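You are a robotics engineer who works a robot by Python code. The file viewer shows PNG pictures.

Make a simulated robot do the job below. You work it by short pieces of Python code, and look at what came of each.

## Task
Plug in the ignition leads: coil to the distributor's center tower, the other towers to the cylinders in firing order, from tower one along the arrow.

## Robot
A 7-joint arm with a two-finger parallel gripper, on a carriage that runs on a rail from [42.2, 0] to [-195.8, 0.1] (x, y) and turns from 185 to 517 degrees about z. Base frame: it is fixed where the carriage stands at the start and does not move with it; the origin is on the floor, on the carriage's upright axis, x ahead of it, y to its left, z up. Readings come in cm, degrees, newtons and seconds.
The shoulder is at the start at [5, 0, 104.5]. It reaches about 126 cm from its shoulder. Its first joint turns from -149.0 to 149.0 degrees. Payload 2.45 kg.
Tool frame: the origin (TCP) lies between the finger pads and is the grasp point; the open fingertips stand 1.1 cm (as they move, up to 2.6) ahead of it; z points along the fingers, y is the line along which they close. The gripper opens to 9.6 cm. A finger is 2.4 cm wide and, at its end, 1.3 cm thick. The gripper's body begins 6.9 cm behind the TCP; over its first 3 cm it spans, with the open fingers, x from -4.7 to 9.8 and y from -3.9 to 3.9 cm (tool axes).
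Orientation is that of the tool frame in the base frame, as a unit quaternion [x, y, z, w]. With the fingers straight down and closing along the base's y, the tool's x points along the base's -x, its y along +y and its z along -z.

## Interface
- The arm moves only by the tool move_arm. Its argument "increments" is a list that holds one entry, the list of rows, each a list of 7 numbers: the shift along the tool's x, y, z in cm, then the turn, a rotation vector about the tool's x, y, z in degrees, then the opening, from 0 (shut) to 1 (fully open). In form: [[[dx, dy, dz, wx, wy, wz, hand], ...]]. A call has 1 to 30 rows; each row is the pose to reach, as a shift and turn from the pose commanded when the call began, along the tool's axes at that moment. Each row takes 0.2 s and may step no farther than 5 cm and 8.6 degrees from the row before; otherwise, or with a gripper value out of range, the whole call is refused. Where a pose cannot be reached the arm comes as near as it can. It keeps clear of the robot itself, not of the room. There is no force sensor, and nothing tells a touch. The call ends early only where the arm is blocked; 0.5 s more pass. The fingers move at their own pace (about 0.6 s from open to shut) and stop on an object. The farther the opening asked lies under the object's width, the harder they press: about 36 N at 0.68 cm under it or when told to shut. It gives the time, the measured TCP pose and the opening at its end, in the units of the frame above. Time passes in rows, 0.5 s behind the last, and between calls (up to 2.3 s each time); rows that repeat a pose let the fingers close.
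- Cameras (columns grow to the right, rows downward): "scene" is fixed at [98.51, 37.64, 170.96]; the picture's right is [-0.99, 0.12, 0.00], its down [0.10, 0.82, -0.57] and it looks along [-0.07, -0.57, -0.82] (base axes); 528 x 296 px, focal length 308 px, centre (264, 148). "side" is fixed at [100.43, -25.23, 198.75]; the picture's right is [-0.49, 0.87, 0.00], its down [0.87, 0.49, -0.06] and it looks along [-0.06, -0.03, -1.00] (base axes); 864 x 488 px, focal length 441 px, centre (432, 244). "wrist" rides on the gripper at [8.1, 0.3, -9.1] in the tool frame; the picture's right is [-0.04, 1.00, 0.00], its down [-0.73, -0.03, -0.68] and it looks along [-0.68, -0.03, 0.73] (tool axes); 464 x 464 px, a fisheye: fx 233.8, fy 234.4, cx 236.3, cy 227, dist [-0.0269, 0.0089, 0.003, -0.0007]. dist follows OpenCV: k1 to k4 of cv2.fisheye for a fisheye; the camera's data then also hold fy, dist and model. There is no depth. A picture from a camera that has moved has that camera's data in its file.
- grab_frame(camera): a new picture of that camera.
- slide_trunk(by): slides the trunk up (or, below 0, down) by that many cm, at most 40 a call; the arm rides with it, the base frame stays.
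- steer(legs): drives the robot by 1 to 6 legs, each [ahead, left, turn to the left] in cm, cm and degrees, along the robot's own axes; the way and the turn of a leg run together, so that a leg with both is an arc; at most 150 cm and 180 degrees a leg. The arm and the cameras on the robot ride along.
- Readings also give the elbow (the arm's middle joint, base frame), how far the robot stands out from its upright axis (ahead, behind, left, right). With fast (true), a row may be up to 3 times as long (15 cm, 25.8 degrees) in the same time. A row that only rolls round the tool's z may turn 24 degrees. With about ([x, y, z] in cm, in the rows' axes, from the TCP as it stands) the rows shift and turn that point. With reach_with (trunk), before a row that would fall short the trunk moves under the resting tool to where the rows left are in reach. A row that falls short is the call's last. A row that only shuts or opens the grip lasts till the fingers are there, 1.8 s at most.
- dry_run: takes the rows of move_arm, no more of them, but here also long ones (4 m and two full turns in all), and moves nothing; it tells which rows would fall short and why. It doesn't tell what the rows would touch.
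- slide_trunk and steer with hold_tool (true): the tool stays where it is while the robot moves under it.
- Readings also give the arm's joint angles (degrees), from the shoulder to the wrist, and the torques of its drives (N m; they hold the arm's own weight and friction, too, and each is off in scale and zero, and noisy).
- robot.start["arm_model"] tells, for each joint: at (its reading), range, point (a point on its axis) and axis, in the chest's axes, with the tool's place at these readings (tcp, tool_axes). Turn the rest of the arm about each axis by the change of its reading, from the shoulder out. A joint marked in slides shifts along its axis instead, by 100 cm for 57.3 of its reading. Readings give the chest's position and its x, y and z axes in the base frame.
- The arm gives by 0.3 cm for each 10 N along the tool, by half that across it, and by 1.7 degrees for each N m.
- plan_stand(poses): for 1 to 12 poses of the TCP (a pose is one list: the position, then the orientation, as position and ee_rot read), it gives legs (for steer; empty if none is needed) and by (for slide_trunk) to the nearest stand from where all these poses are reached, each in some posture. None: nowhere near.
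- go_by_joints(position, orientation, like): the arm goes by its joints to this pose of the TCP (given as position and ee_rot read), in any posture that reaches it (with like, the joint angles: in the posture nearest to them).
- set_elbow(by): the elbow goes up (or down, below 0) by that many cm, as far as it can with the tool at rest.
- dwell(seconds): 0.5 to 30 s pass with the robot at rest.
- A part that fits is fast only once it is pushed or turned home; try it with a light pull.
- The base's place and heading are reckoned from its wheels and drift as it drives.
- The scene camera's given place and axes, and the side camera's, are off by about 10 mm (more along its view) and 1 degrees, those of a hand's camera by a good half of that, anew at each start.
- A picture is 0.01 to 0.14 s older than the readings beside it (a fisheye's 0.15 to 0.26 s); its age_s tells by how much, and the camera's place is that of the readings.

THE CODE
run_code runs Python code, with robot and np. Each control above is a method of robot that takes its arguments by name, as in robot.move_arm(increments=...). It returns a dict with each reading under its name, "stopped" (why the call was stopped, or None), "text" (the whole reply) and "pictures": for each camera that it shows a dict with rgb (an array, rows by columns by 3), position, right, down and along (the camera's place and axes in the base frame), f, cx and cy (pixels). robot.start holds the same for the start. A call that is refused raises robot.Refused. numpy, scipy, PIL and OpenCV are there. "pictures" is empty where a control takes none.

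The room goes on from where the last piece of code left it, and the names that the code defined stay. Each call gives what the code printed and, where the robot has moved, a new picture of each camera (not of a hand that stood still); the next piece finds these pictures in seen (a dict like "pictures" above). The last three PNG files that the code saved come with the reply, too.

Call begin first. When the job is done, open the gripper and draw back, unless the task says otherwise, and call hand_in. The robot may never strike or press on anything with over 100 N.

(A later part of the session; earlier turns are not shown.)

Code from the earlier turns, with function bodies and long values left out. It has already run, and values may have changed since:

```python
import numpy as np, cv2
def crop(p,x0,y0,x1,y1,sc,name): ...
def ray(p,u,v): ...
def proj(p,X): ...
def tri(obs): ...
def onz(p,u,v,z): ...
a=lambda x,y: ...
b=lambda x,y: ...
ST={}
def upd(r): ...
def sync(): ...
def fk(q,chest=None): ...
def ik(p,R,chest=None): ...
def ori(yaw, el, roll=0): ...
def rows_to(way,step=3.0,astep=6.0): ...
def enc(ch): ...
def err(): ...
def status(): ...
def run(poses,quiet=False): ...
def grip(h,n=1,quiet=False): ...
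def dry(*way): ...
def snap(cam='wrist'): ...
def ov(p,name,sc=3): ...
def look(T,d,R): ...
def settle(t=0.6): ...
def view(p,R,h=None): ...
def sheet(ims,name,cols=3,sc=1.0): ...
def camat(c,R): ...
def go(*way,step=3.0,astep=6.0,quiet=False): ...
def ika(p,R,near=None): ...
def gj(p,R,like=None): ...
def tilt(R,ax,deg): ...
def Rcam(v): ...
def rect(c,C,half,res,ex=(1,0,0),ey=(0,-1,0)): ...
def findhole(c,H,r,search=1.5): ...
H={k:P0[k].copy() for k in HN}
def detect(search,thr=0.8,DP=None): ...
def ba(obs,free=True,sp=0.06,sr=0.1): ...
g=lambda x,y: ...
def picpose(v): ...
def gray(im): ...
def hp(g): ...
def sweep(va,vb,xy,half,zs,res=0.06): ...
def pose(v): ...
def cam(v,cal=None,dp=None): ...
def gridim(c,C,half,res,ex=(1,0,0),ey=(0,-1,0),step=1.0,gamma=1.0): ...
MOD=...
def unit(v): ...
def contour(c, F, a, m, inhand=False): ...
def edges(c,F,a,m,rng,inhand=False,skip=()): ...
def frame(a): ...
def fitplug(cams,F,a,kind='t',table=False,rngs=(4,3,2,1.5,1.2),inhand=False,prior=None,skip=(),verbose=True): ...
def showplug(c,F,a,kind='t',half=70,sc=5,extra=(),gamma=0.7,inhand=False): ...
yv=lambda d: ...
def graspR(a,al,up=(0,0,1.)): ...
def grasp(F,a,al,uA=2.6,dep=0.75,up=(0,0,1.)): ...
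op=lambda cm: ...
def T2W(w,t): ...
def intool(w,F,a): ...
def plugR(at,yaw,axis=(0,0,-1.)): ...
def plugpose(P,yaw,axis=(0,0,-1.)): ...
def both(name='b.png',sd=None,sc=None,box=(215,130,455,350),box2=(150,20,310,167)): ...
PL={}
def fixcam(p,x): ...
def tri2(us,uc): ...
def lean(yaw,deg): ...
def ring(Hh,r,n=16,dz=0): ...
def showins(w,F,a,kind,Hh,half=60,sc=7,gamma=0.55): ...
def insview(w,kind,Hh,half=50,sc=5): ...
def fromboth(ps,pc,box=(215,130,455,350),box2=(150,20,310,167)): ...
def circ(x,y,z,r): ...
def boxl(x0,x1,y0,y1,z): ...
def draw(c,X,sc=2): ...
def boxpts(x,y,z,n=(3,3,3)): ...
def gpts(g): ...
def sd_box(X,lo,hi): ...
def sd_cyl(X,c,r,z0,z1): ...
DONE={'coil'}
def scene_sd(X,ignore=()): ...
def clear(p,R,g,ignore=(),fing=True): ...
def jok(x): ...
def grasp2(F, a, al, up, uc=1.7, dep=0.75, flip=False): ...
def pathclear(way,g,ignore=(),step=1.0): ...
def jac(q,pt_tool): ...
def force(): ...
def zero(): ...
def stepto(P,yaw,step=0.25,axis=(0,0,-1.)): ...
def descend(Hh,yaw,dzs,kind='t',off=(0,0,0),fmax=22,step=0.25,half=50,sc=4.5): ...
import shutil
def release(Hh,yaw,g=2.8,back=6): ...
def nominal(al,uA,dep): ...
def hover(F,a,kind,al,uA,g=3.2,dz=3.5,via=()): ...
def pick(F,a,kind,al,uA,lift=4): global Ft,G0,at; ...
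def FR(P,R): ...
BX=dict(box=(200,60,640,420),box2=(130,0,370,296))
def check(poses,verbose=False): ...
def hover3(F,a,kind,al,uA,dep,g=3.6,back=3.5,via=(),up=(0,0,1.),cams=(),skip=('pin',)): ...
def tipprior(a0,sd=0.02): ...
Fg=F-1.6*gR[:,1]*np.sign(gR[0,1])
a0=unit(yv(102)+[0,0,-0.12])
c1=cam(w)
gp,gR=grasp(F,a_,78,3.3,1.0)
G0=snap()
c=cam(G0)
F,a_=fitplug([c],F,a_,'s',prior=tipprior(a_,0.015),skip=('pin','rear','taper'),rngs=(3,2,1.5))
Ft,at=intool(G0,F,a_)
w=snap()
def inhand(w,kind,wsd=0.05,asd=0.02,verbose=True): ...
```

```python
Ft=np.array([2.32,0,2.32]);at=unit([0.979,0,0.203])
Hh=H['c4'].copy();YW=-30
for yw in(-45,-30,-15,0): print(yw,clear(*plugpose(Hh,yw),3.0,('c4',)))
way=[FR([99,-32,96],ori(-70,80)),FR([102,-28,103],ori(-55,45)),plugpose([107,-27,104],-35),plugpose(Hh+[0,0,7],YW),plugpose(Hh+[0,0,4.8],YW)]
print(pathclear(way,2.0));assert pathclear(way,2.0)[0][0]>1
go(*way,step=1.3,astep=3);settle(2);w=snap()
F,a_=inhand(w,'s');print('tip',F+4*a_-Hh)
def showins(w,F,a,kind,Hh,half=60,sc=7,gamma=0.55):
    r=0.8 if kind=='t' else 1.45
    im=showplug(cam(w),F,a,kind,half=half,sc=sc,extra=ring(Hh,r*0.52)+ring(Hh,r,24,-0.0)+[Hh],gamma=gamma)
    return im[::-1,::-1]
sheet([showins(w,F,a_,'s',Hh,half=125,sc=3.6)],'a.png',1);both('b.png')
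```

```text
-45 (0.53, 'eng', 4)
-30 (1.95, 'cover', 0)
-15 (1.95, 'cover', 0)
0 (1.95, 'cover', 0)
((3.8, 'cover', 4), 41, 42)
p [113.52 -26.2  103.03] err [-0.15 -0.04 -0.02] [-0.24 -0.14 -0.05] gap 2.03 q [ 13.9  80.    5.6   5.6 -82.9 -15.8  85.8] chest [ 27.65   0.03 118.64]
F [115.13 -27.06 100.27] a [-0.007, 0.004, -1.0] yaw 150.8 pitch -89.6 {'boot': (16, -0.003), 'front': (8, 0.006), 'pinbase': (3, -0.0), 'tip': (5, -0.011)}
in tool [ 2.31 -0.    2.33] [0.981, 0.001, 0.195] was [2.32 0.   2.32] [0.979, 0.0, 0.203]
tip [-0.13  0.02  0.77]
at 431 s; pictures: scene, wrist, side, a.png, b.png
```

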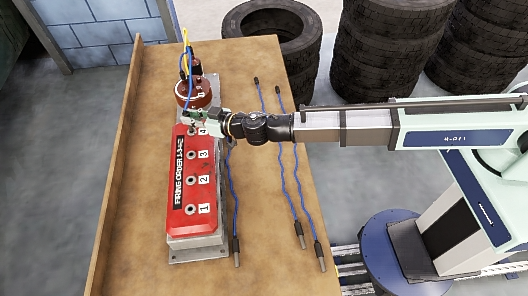

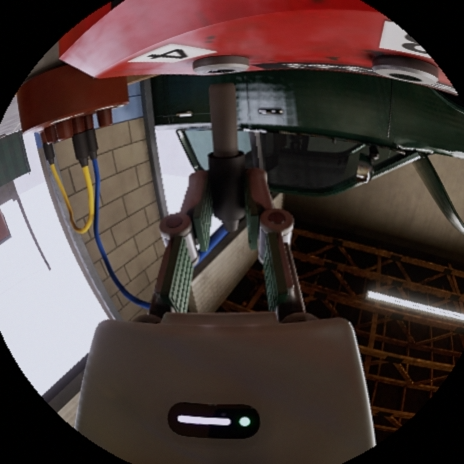

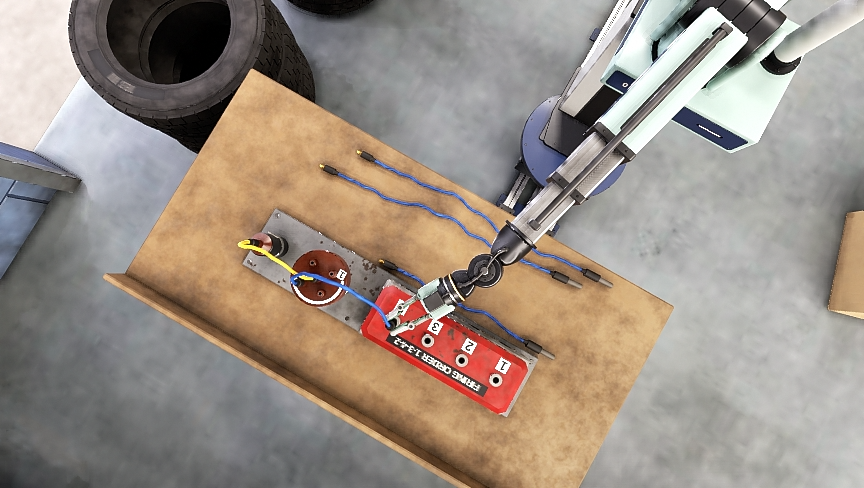

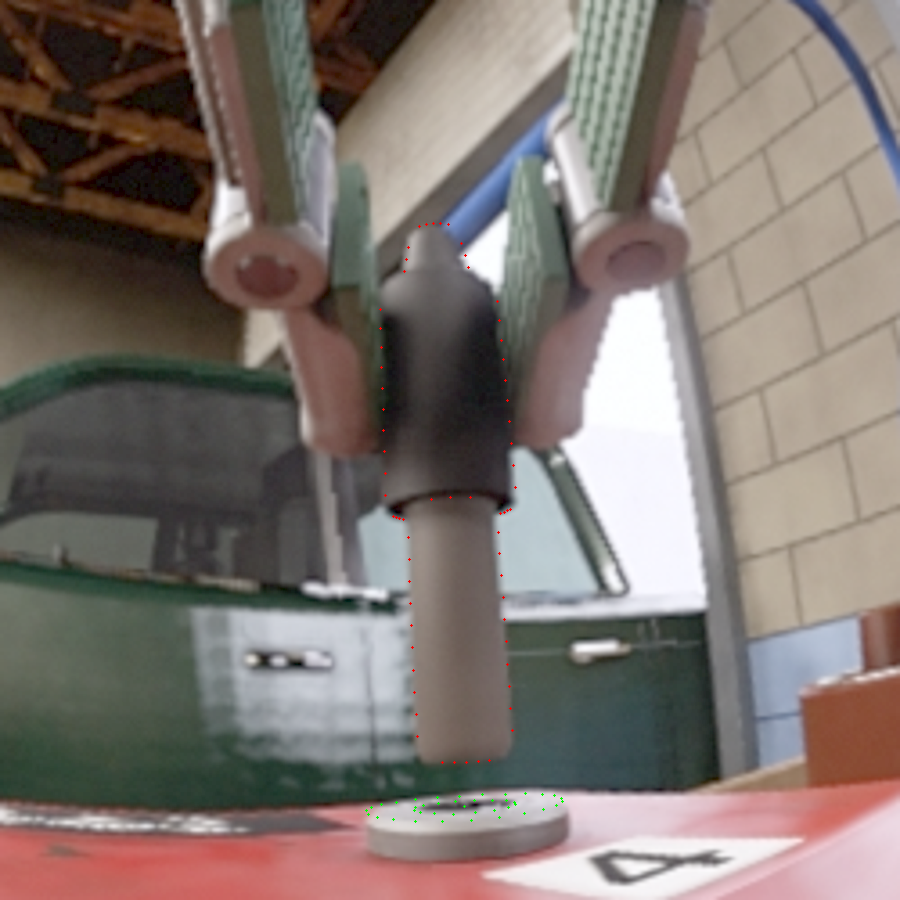

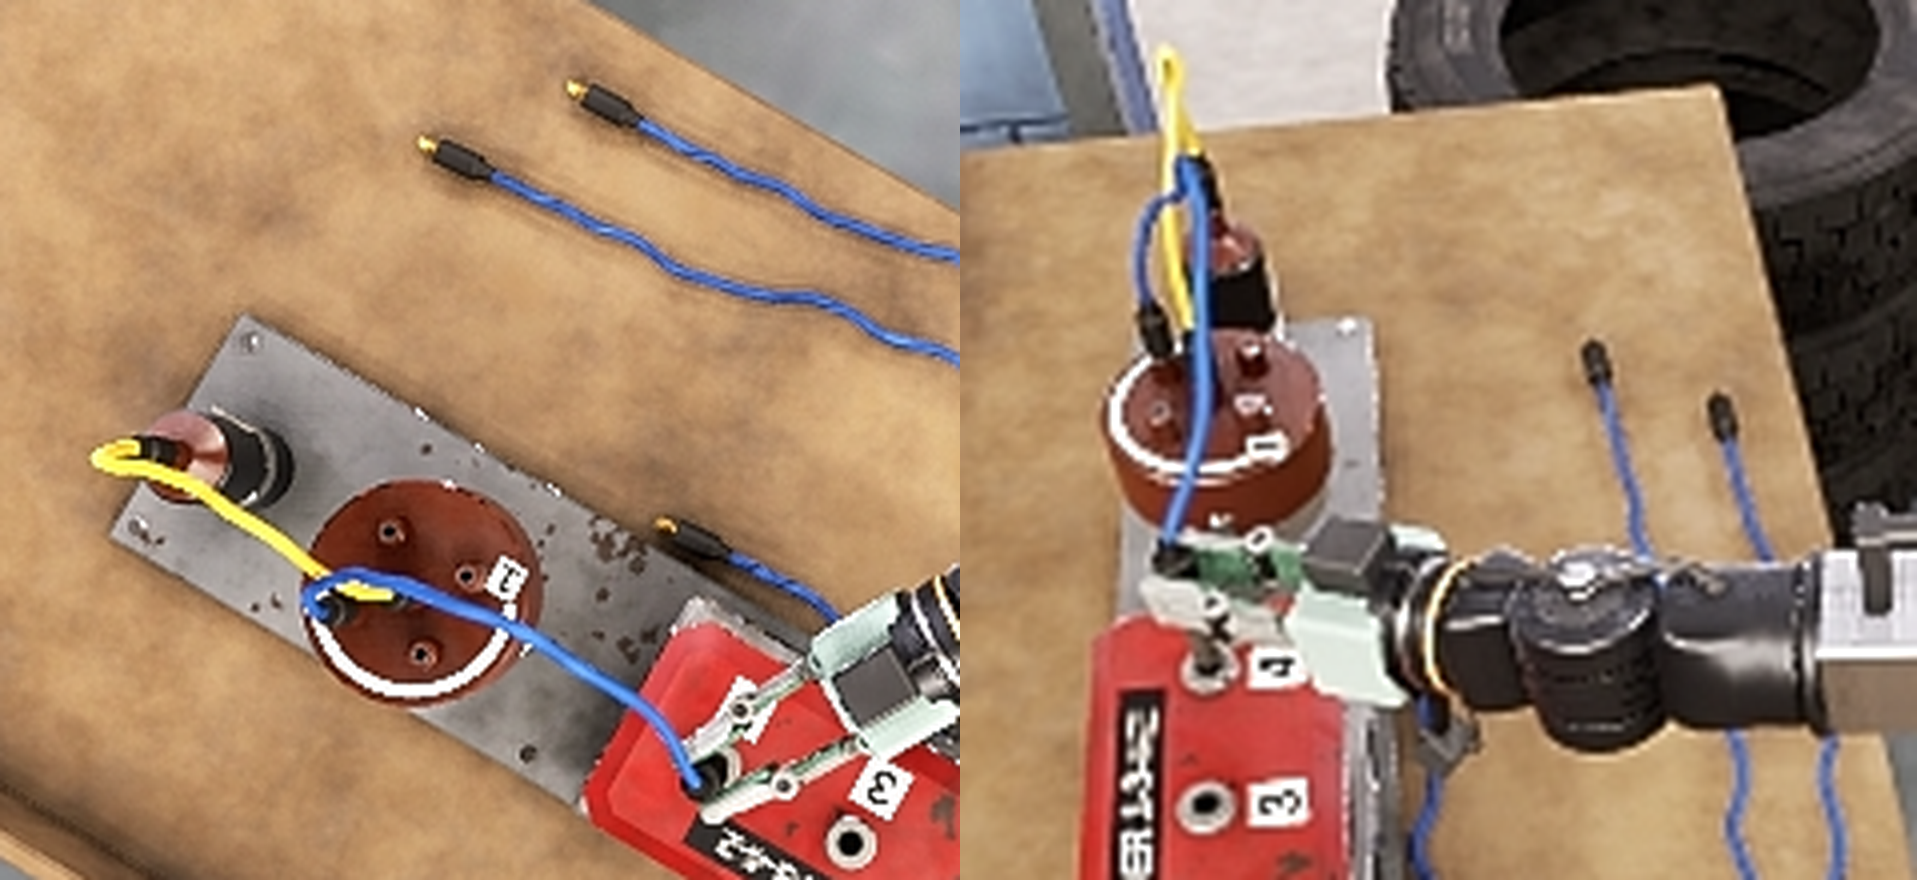

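```python
def insview(w,kind,Hh,half=50,sc=5):
    c=cam(w);p,R=w['pose']
    if kind=='s':
        half,sc=100,2.25
    return showins(w,p+R@Ft,R@at,kind,Hh,half,sc)
go(plugpose(Hh+[0.04,0,4.3],YW),step=0.3,quiet=True);settle();zero()
w=descend(Hh,YW,(3.8,3.3,2.7,2.0),'s',off=(0.04,0,0),fmax=10)
```

```text
cmd [115.27 -27.06  99.3 ] F-cmd [-0.09  0.03 -0.09] force on tool [ 1.1 -0.7  0.7] rot [-0.15 -0.16  0.02] gap 2.03
cmd [115.27 -27.06  98.8 ] F-cmd [ 0.04 -0.05 -0.21] force on tool [ 2.  -0.7 -0.4] rot [-0.15 -0.16  0.02] gap 2.03
cmd [115.27 -27.06  98.2 ] F-cmd [-0.09  0.04  0.01] force on tool [ 4.5 -1.1  1.4] rot [-0.16 -0.25  0.19] gap 2.03
cmd [115.27 -27.06  97.5 ] F-cmd [ 0.01 -0.08  0.16] force on tool [ 4.6 -1.6  4.7] rot [-0.33 -0.54  0.11] gap 2.03
at 437 s; pictures: scene, wrist, side, a.png
```

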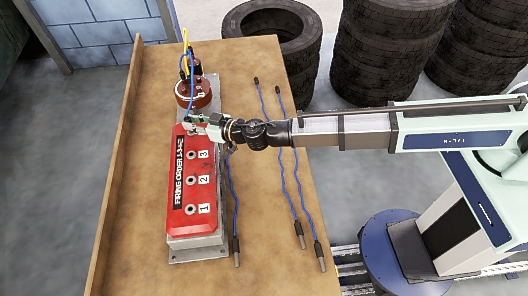

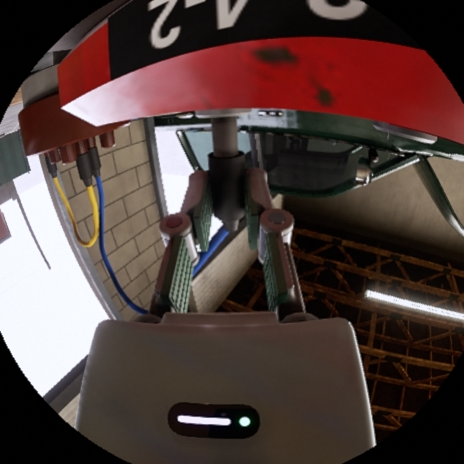

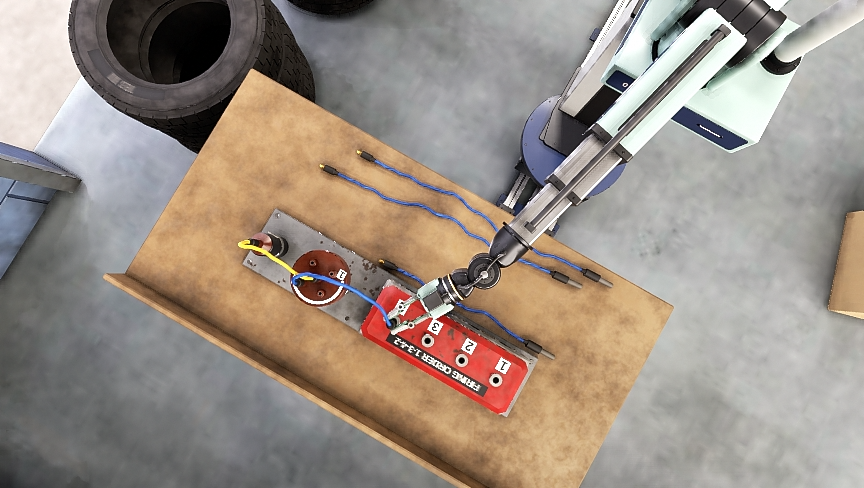

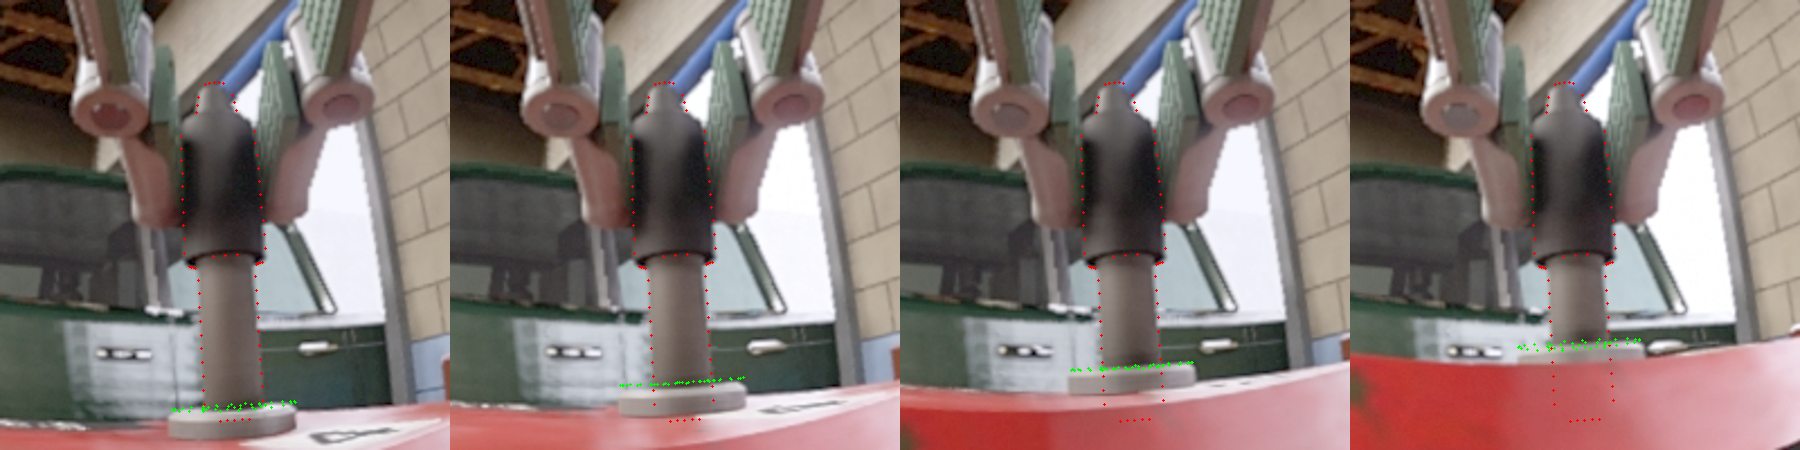

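```python
w=descend(Hh,YW,(1.3,0.8,0.4,0.1),'s',off=(0.08,-0.02,0),fmax=20);shutil.copy('a.png','b.png')
if np.linalg.norm(w['frc'])<20: w=descend(Hh,YW,(-0.2,-0.45,-0.7,-0.95),'s',off=(0.08,-0.02,0),fmax=28,step=0.15)
```

```text
cmd [115.31 -27.08  96.8 ] F-cmd [-0.04 -0.04  0.47] force on tool [ 3.5 -1.3  9.1] rot [-0.53 -0.65  0.12] gap 2.03
cmd [115.31 -27.08  96.3 ] F-cmd [-0.01 -0.05  0.44] force on tool [ 4.4 -1.2 12.4] rot [-0.75 -0.85  0.15] gap 2.03
cmd [115.31 -27.08  95.9 ] F-cmd [-0.09 -0.    0.51] force on tool [ 4.4 -1.3 11.9] rot [-0.54 -0.65 -0.03] gap 2.03
cmd [115.31 -27.08  95.6 ] F-cmd [-0.04  0.09  0.55] force on tool [ 4.9 -1.2 12.2] rot [-0.74 -0.76 -0.02] gap 2.03
cmd [115.31 -27.08  95.3 ] F-cmd [-0.12  0.05  0.54] force on tool [ 4.7 -1.6 12.8] rot [-0.66 -0.79  0.05] gap 2.03
cmd [115.31 -27.08  95.05] F-cmd [-0.19  0.08  0.66] force on tool [ 5.3 -1.4 11.8] rot [-0.66 -0.79  0.05] gap 2.03
cmd [115.31 -27.08  94.8 ] F-cmd [-0.1  -0.    0.66] force on tool [ 5.3 -1.8 13.4] rot [-0.7  -0.94  0.05] gap 2.03
cmd [115.31 -27.08  94.55] F-cmd [-0.15 -0.01  0.9 ] force on tool [ 5.4 -1.2 16.4] rot [-0.81 -1.08  0.13] gap 2.03
at 448 s; pictures: scene, wrist, side, b.png, a.png
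```

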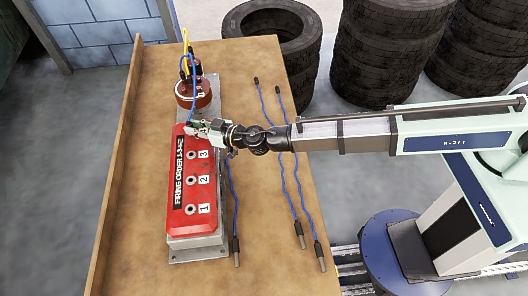

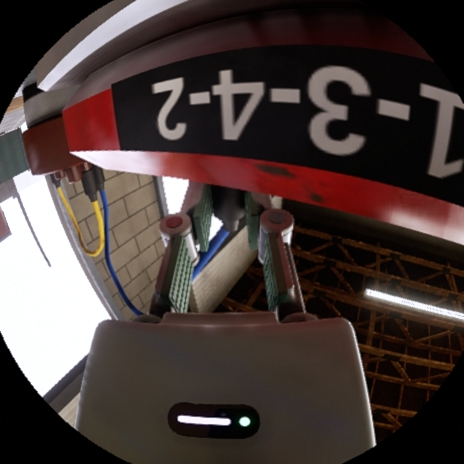

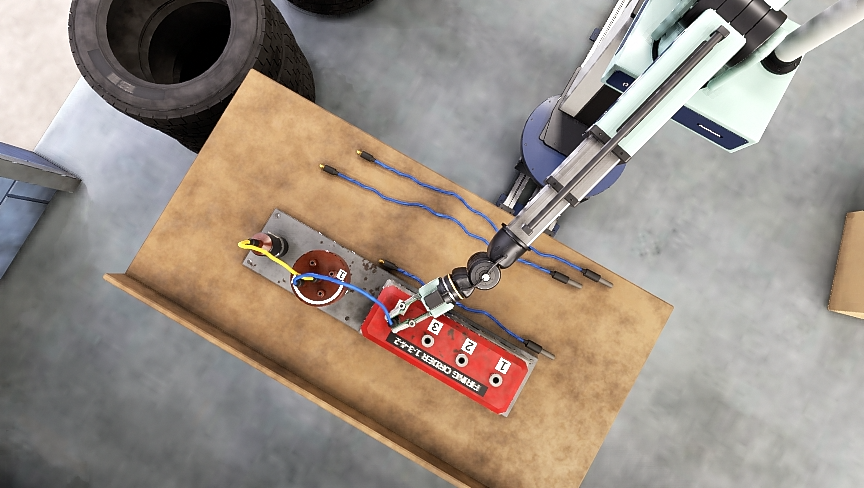

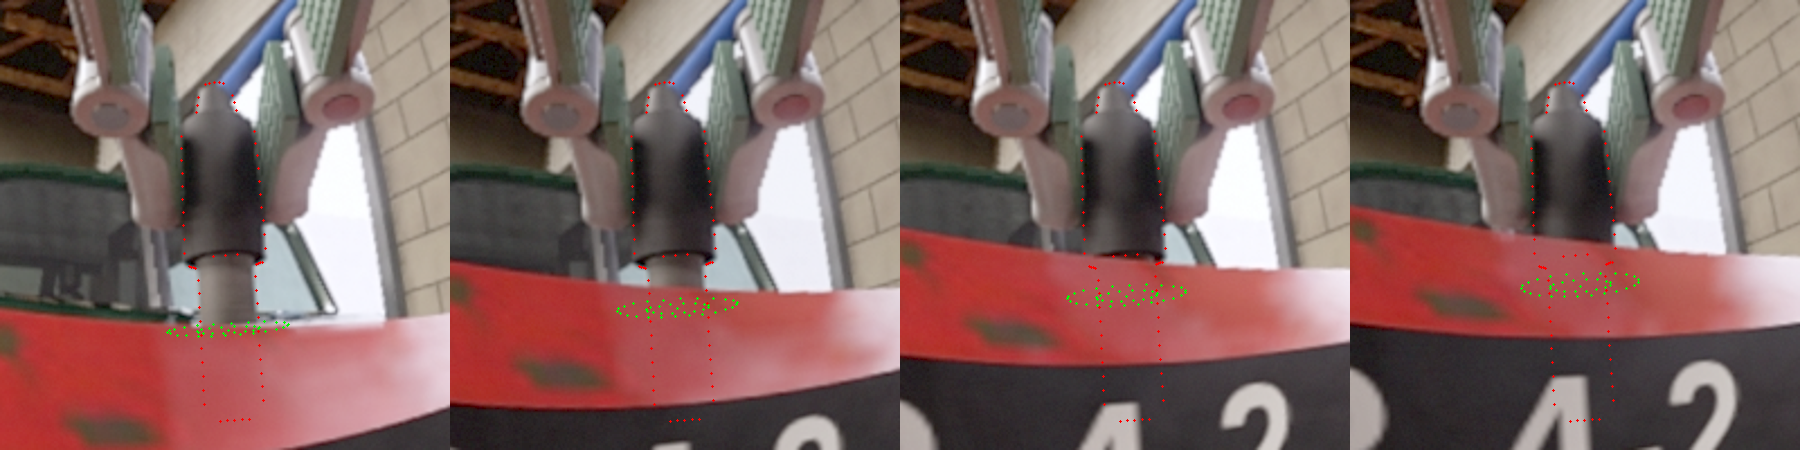

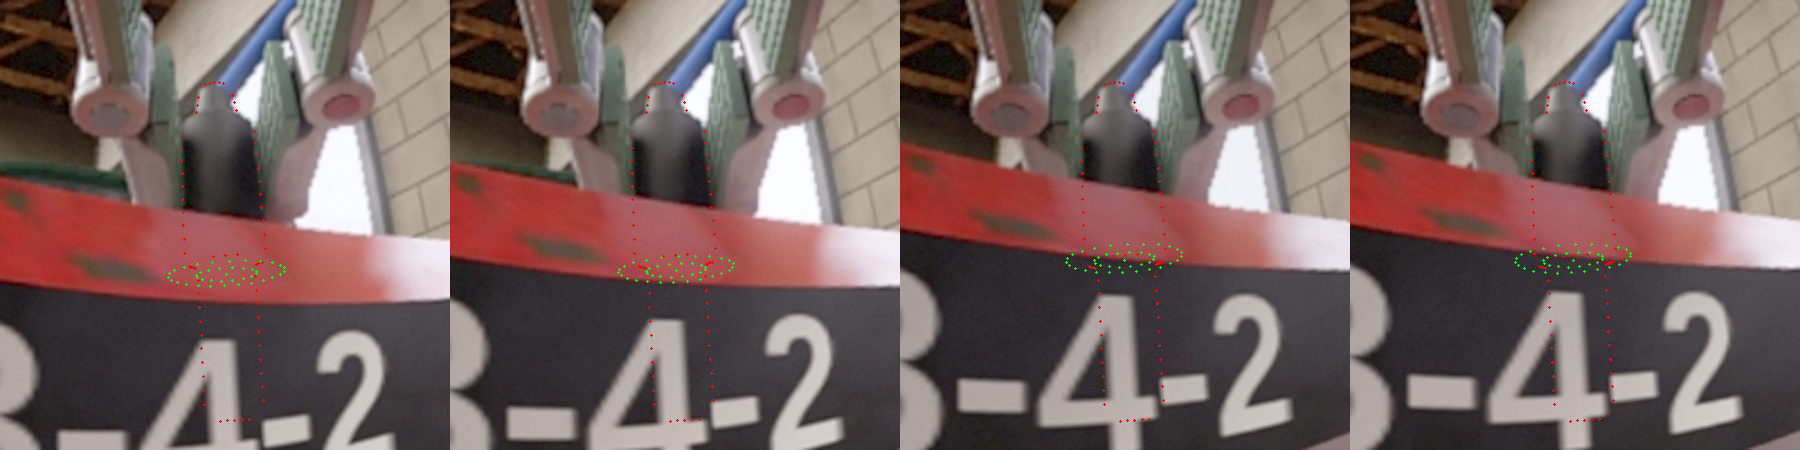

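```python
w=descend(Hh,YW,(-1.2,-0.1,0.3),'s',off=(0.05,-0.02,0),fmax=30,step=0.2)
assert w['F'][2]-Hh[2]<0.12
w=release(Hh,YW,3.5,4);DONE.add('c4')
way=[(ST['cp']+[-1.5,1,4],None)];print(pathclear(way,3.5));go(*way,step=1);settle();w=snap()
crop(w['rgb'][::-1,::-1],100,130,400,464,2.5,'b.png')
```

```text
cmd [115.28 -27.08  94.3 ] F-cmd [-0.17  0.03  1.19] force on tool [ 6.8  1.  23.6] rot [-0.93 -1.47 -0.02] gap 2.03
cmd [115.28 -27.08  95.4 ] F-cmd [-0.04  0.03  0.06] force on tool [ 2.  -1.7 -1.1] rot [-0.22 -0.14  0.1 ] gap 2.03
cmd [115.28 -27.08  95.8 ] F-cmd [-0.04  0.03 -0.39] force on tool [ 0.4 -0.6 -8.7] rot [-0.1   0.33  0.12] gap 2.03
((2.89, 'c4P', 0), 0, 5)
p [108.7  -23.3  102.98] err [-0.08 -0.1  -0.03] [-0.07  0.15  0.03] gap 3.49 q [ 12.4  79.2   4.1   4.1 -85.1 -17.2  88.5] chest [ 27.63  -0.06 118.71]
at 458 s; pictures: scene, wrist, side, a.png, b.png
```

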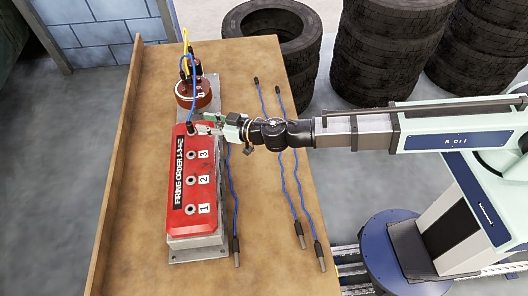

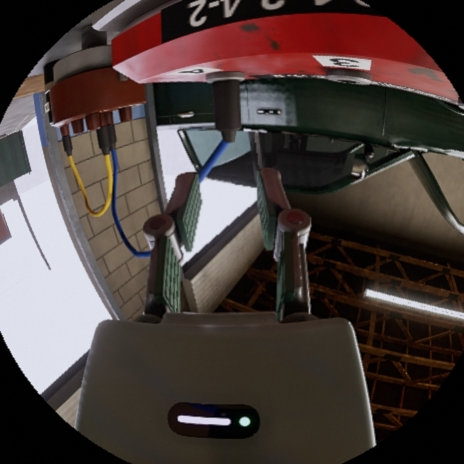

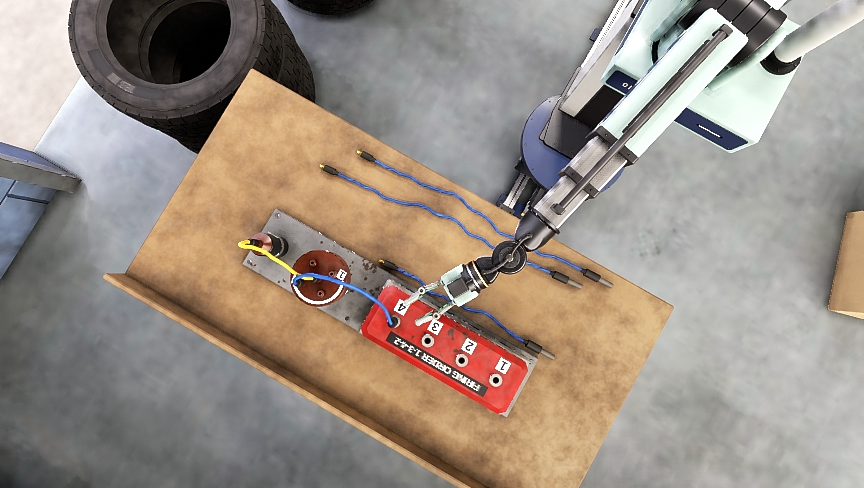

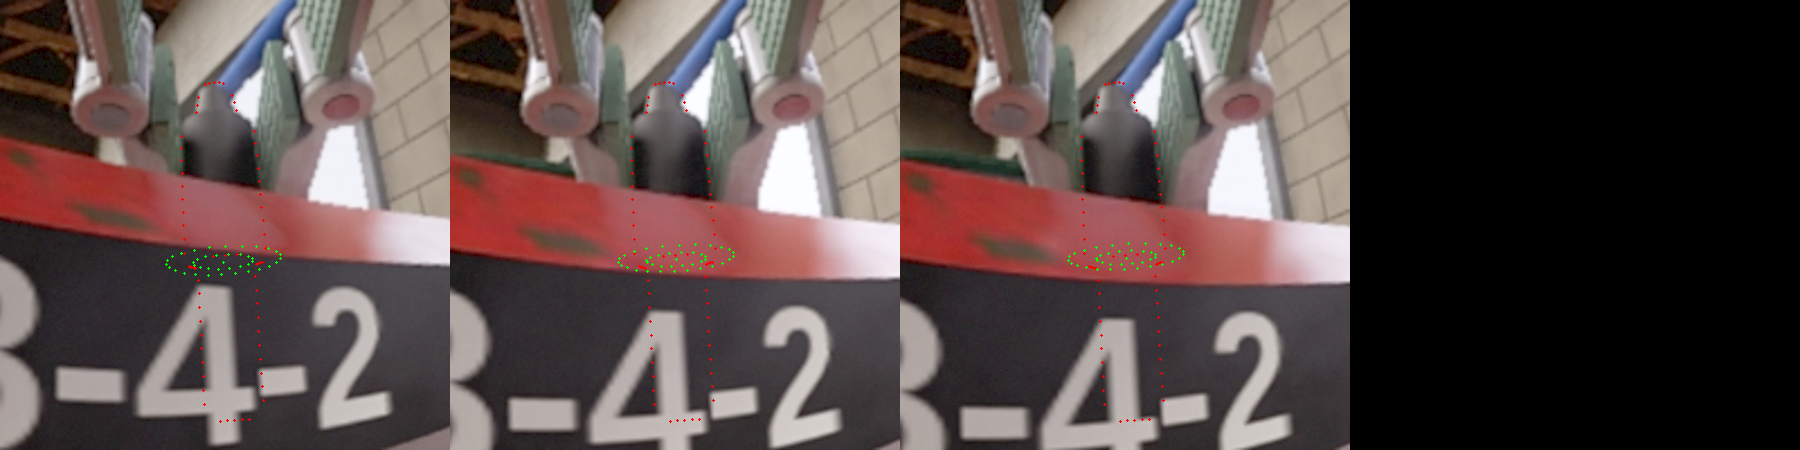

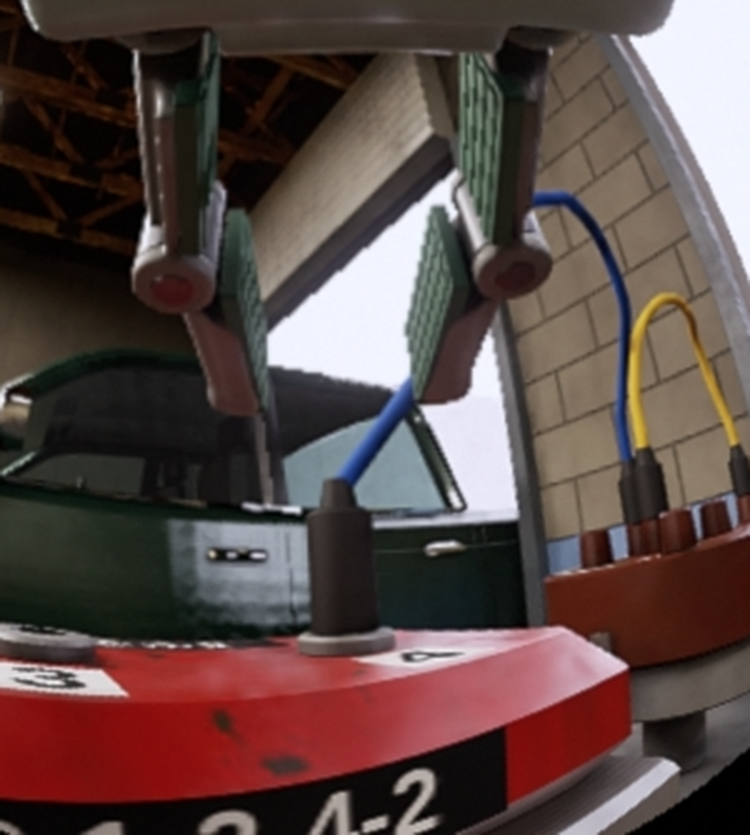

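```python
F,a_=PL['L1b']
gp,gR=grasp(F,a_,90,-1.5,0.8);print(gp,clear(gp,gR,2.6))
way=[([104,-18,108],ori(-30,30)),([102,-2,106],ori(-60,70)),(gp+[-1,0,12],gR,op(2.8)),(gp+[0,0,3],gR)]
print(pathclear(way,3.0));go(*way,step=2,astep=4);settle();w=snap();c=cam(w)
F,a_=fitplug([c],F,a_,'s',table=True,skip=('pin','rear'))
sheet([gridim(c,(105,10,82.8),(4,6),0.015,gamma=0.7),showplug(c,F,a_,'s',half=100,sc=4)],'a.png',2)
```

```text
[104.75  11.91  84.8 ] (0.21, 'table', 0)
((2.5, 'plate', 0), 52, 53)
p [104.81  11.71  87.93] err [ 0.06 -0.2   0.13] [ 0.16 -0.16 -0.04] gap 2.8 q [ -9.3  82.8   7.9   7.9   0.1 -82.6 101. ] chest [ 27.63  -0.06 118.71]
F [104.68   9.23  83.02] a [-0.016, 1.0, -0.0] yaw 90.9 pitch -0.0 {'boot': (17, 0.0), 'taper': (3, 0.018), 'front': (8, 0.0), 'pinbase': (3, -0.0), 'tip': (5, 0.007)}
at 466 s; pictures: scene, wrist, side, a.png
```

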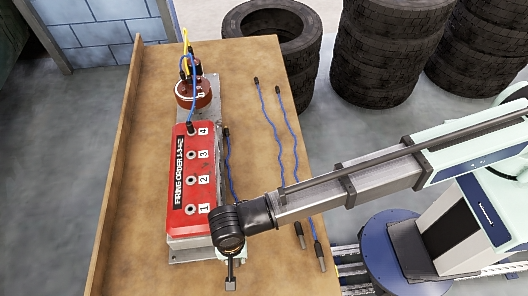

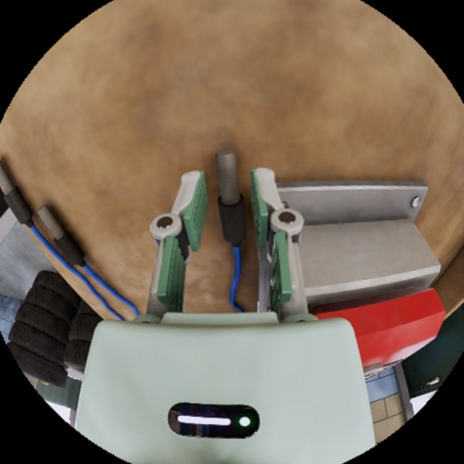

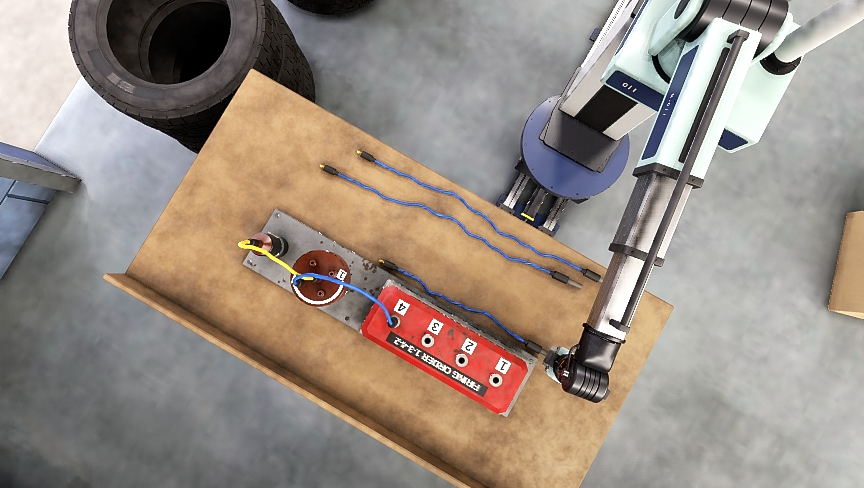

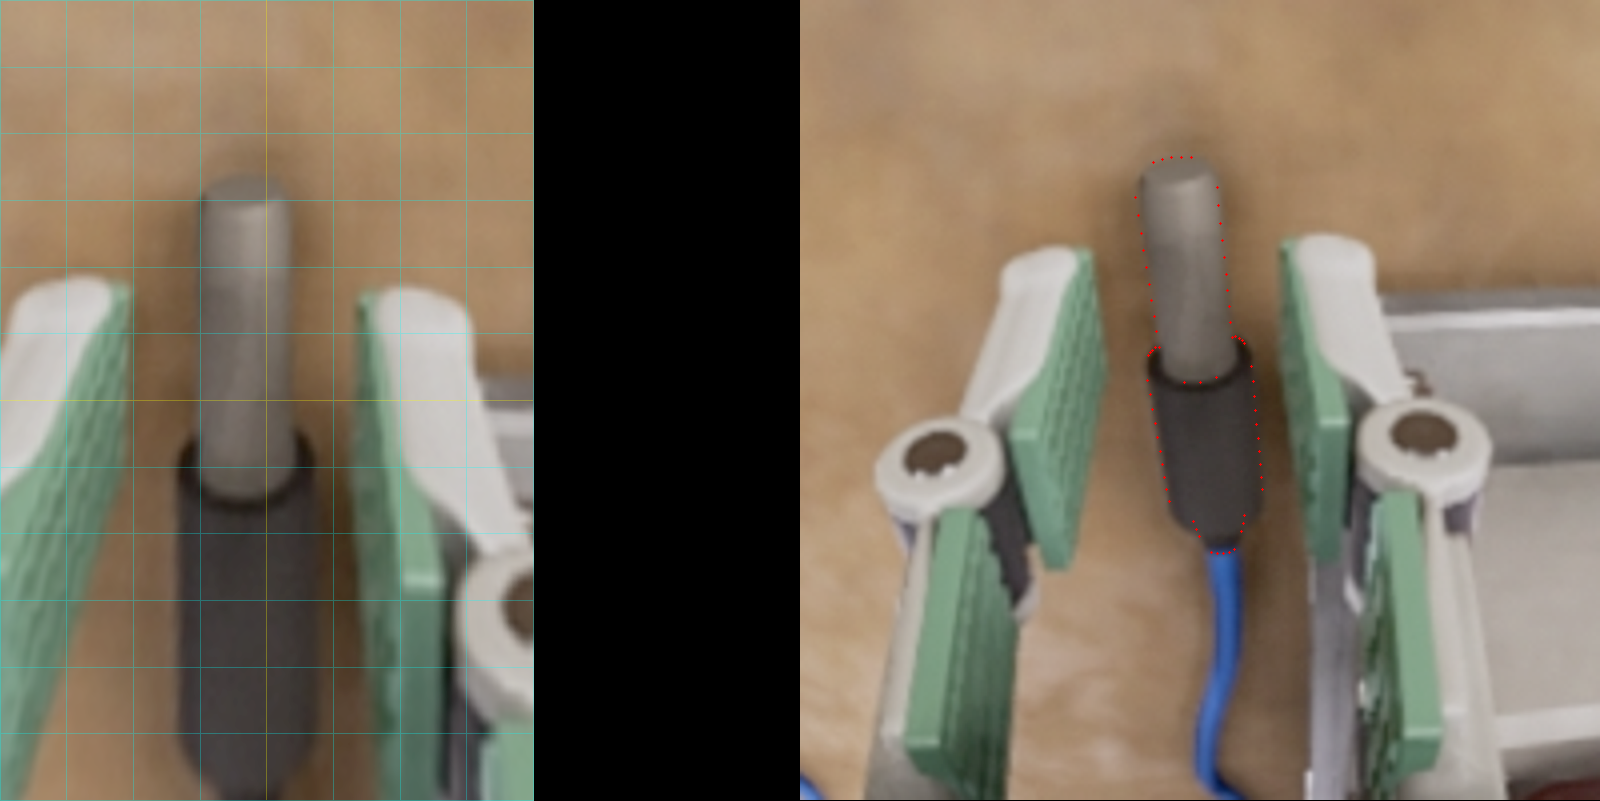

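```python
gp,gR=grasp(F,a_,90,-1.5,0.8)
go((gp+[0,0,1],gR),step=1,quiet=True);go((gp,gR),step=0.4,quiet=True)
grip(op(1.7),2,quiet=True);grip(0,3)
D_=np.array([-7,3,0])
go((gp+[-0.3,0.3,1],None),(gp+D_+[0,0,1],None),step=1,quiet=True);go((gp+D_,None),step=0.4,quiet=True)
grip(op(3.5),3,quiet=True);go((gp+D_+[0,0,4],None),step=1.2,quiet=True)
F,a_=hover(F+D_,a_,'s',65,3.3,g=4.0)
```

```text
p [104.54  11.95  84.83] err [-0.1   0.02  0.01] [ 0.08 -0.24  0.06] gap 1.39 q [ -9.4  80.5   8.    8.    0.1 -80.3  98.4] chest [ 27.63  -0.06 118.71]
((3.73, 'table', 0), 6, 7)
p [97.74  8.8  88.61] err [ 0.01 -0.12  0.1 ] [-0.07  0.03  0.09] gap 4.03 q [  0.2  80.9   5.8   5.8  25.2 -82.2  85. ] chest [ 27.63  -0.06 118.71]
F [97.67 12.12 83.02] a [-0.043, 0.999, 0.0] yaw 92.5 pitch 0.0 {'boot': (20, 0.011), 'taper': (6, -0.008), 'front': (11, 0.0), 'rear': (5, -0.015), 'tip': (5, -0.008)}
at 478 s; pictures: scene, wrist, side, a.png
```

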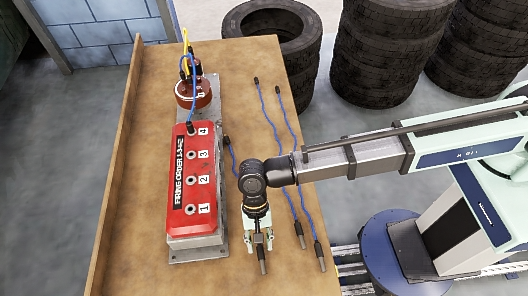

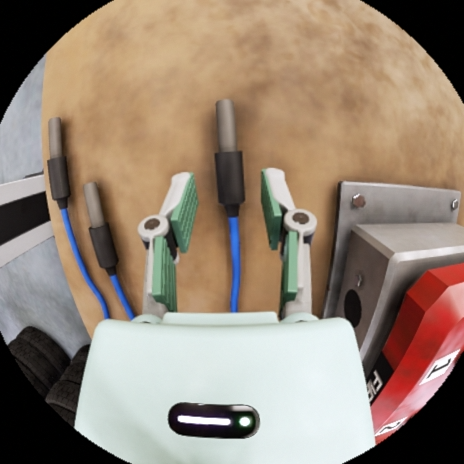

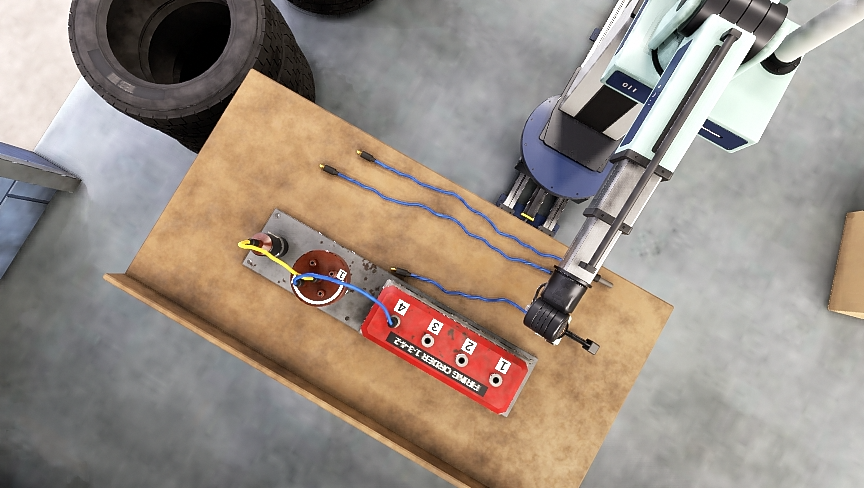

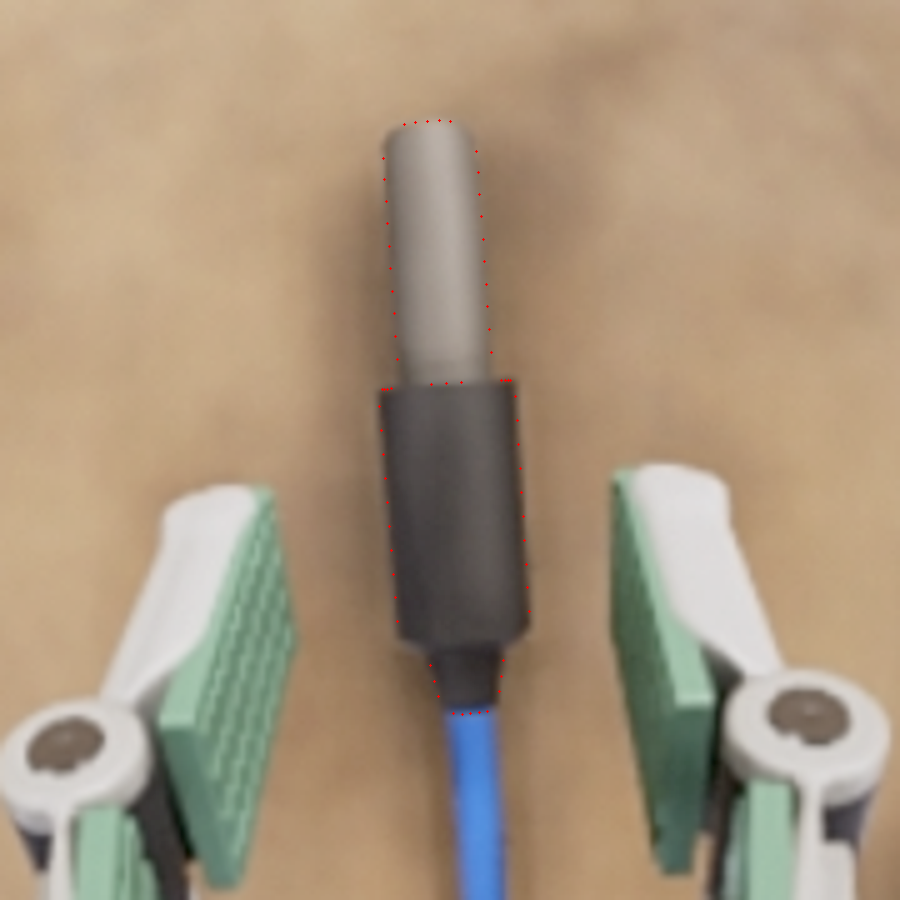

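```python
pick(F,a_,'s',65,3.3)
```

```text
F [97.7  12.19 83.02] a [-0.046, 0.999, 0.0] yaw 92.6 pitch 0.0 {'boot': (20, 0.012), 'taper': (6, -0.006), 'front': (11, -0.006), 'rear': (5, -0.013), 'tip': (5, -0.006)}
F [97.59 12.2  83.02] a [-0.058, 0.998, 0.0] yaw 93.3 pitch 0.0 {'boot': (20, 0.012), 'taper': (6, -0.019), 'front': (11, -0.006), 'rear': (5, -0.006), 'tip': (5, -0.012)}
in tool [2.17 0.09 3.25] [ 2.19 -0.02  3.25] [ 0.91 -0.01  0.42] gap 2.11
F [97.63 12.15 87.02] a [-0.048, 0.999, -0.005] yaw 92.7 pitch -0.3 {'boot': (20, 0.006), 'front': (11, 0.006), 'tip': (5, -0.006)}
in tool [ 2.19 -0.    3.24] [0.905, -0.004, 0.426] was [2.18 0.   3.25] [0.906, 0.0, 0.422]
at 486 s; pictures: scene, wrist, side, a.png
```

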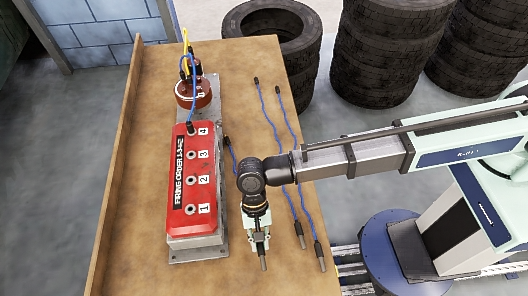

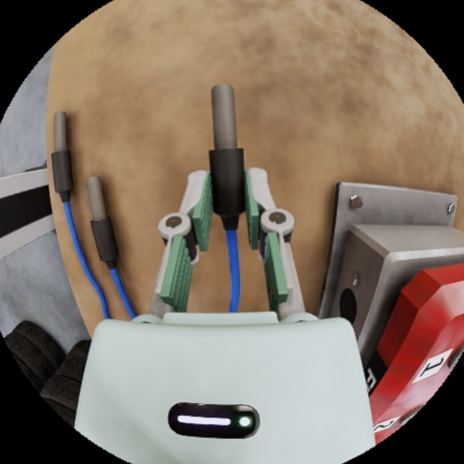

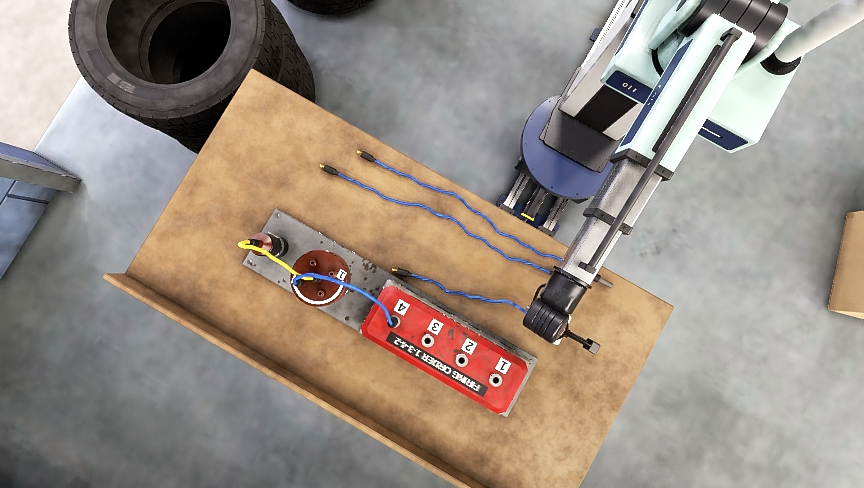

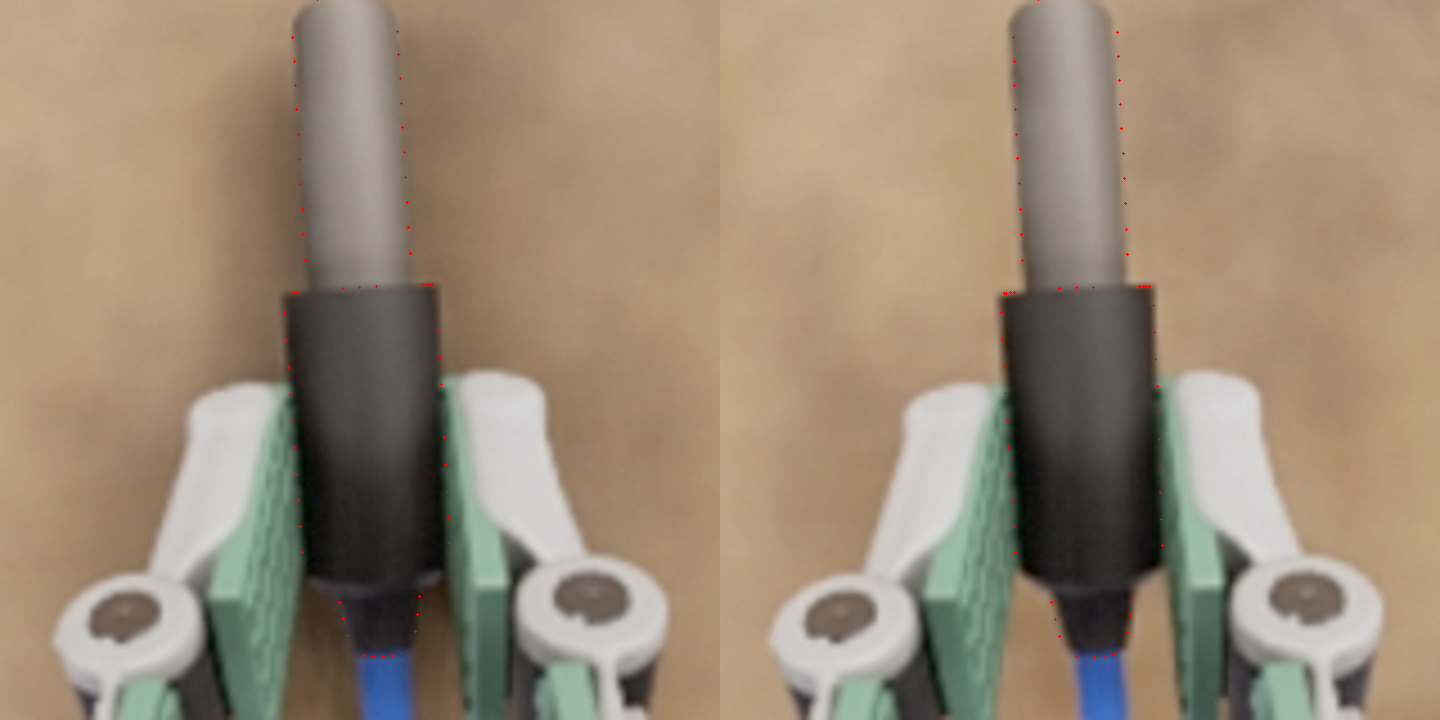

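```python
way=[FR([97,2,100],ori(-87,105)),FR([97,-10,115],ori(-70,80)),FR([96,-8,130],ori(-20,55)),FR([96,0,131],ori(50,65)),FR([98.5,6.5,131],ori(115,100))]
print(pathclear(way,2.1));print([ika(*w_) for w_ in way])
go(*way,step=1.6,astep=3.5);settle(4)
both('b.png',**BX)
```

```text
((4.95, 'table', 0), 0, 90)
[array([  5.71,  94.2 ,  11.06,  14.92, -96.32,  82.65]), array([   7.07,  108.3 ,   12.33,   -9.15, -103.55,   60.4 ]), array([  4.06, 122.49,   8.79,  -9.06, -88.56,  13.39]), array([   6.4 ,  121.58,   12.8 ,   21.48, -105.99,  -47.58]), array([ -11.14,  119.53,   16.01,  -10.88, -116.69, -109.01])]
70 [ 96.89   4.91 134.32] [  -2.48  120.8    15.09    6.38 -114.63  -78.93] BAD
71 [ 96.94   5.32 134.27] [  -3.34  120.7    15.24    4.74 -115.11  -81.89] BAD
72 [ 96.99   5.72 134.22] [  -4.21  120.59   15.37    3.07 -115.53  -84.86] BAD
73 [ 97.03   6.13 134.17] [  -5.07  120.48   15.5     1.38 -115.89  -87.85] BAD
74 [ 97.08   6.53 134.12] [  -5.94  120.36   15.61   -0.34 -116.19  -90.85] BAD
75 [ 97.12   6.94 134.07] [  -6.81  120.23   15.7    -2.08 -116.43  -93.86] BAD
76 [ 97.17   7.34 134.02] [  -7.68  120.1    15.79   -3.83 -116.61  -96.88] BAD
77 [ 97.21   7.75 133.97] [  -8.55  119.97   15.86   -5.59 -116.73  -99.91] BAD
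78 [ 97.26   8.15 133.92] [  -9.42  119.83   15.92   -7.35 -116.78 -102.94] BAD
79 [ 97.31   8.56 133.87] [ -10.28  119.68   15.97   -9.12 -116.77 -105.98] BAD
80 [ 97.35   8.96 133.82] [ -11.14  119.53   16.01  -10.88 -116.69 -109.01] BAD
Traceback (most recent call last):
  File "code67", line 4, in <module>
    go(*way,step=1.6,astep=3.5);settle(4)
    ~~^^^^^^^^^^^^^^^^^^^^^^^^^
  File "code9", line 24, in go
    assert check(ps),'limits'
           ~~~~~^^^^
AssertionError: limits
at 486 s; pictures: none, as the robot has not moved
```

```python
way=[FR([97,2,100],ori(-87,105)),FR([97,-10,115],ori(-70,80)),FR([96,-8,130],ori(-20,55)),FR([96,0,131],ori(50,65)),FR([98,7,131],ori(118,90))]
go(*way,step=1.6,astep=3.5);settle(4)
both('b.png',**BX)
```

```text
69 [ 96.67   4.49 134.58] [   0.13  120.78   14.98   13.79 -114.61  -76.5 ] BAD
70 [ 96.7    4.9  134.55] [  -0.57  120.69   15.16   12.73 -115.3   -79.47] BAD
71 [ 96.72   5.3  134.52] [  -1.28  120.61   15.34   11.62 -115.95  -82.45] BAD
72 [ 96.75   5.7  134.49] [  -2.    120.52   15.5    10.47 -116.56  -85.45] BAD
73 [ 96.78   6.11 134.46] [  -2.73  120.44   15.67    9.28 -117.13  -88.47] BAD
74 [ 96.81   6.51 134.43] [  -3.46  120.35   15.82    8.05 -117.65  -91.51] BAD
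75 [ 96.84   6.91 134.4 ] [  -4.2   120.26   15.96    6.78 -118.13  -94.57] BAD
76 [ 96.86   7.32 134.37] [  -4.94  120.17   16.09    5.48 -118.56  -97.64] BAD
77 [ 96.89   7.72 134.34] [  -5.69  120.08   16.22    4.14 -118.95 -100.72] BAD
78 [ 96.92   8.12 134.31] [  -6.44  119.99   16.33    2.78 -119.28 -103.82] BAD
79 [ 96.95   8.52 134.28] [  -7.2   119.89   16.44    1.4  -119.57 -106.93] BAD
80 [ 96.97   8.93 134.25] [  -7.95  119.8    16.53   -0.   -119.8  -110.06] BAD
Traceback (most recent call last):
  File "code68", line 3, in <module>
    go(*way,step=1.6,astep=3.5);settle(4)
    ~~^^^^^^^^^^^^^^^^^^^^^^^^^
  File "code9", line 24, in go
    assert check(ps),'limits'
           ~~~~~^^^^
AssertionError: limits
at 486 s; pictures: none, as the robot has not moved
```

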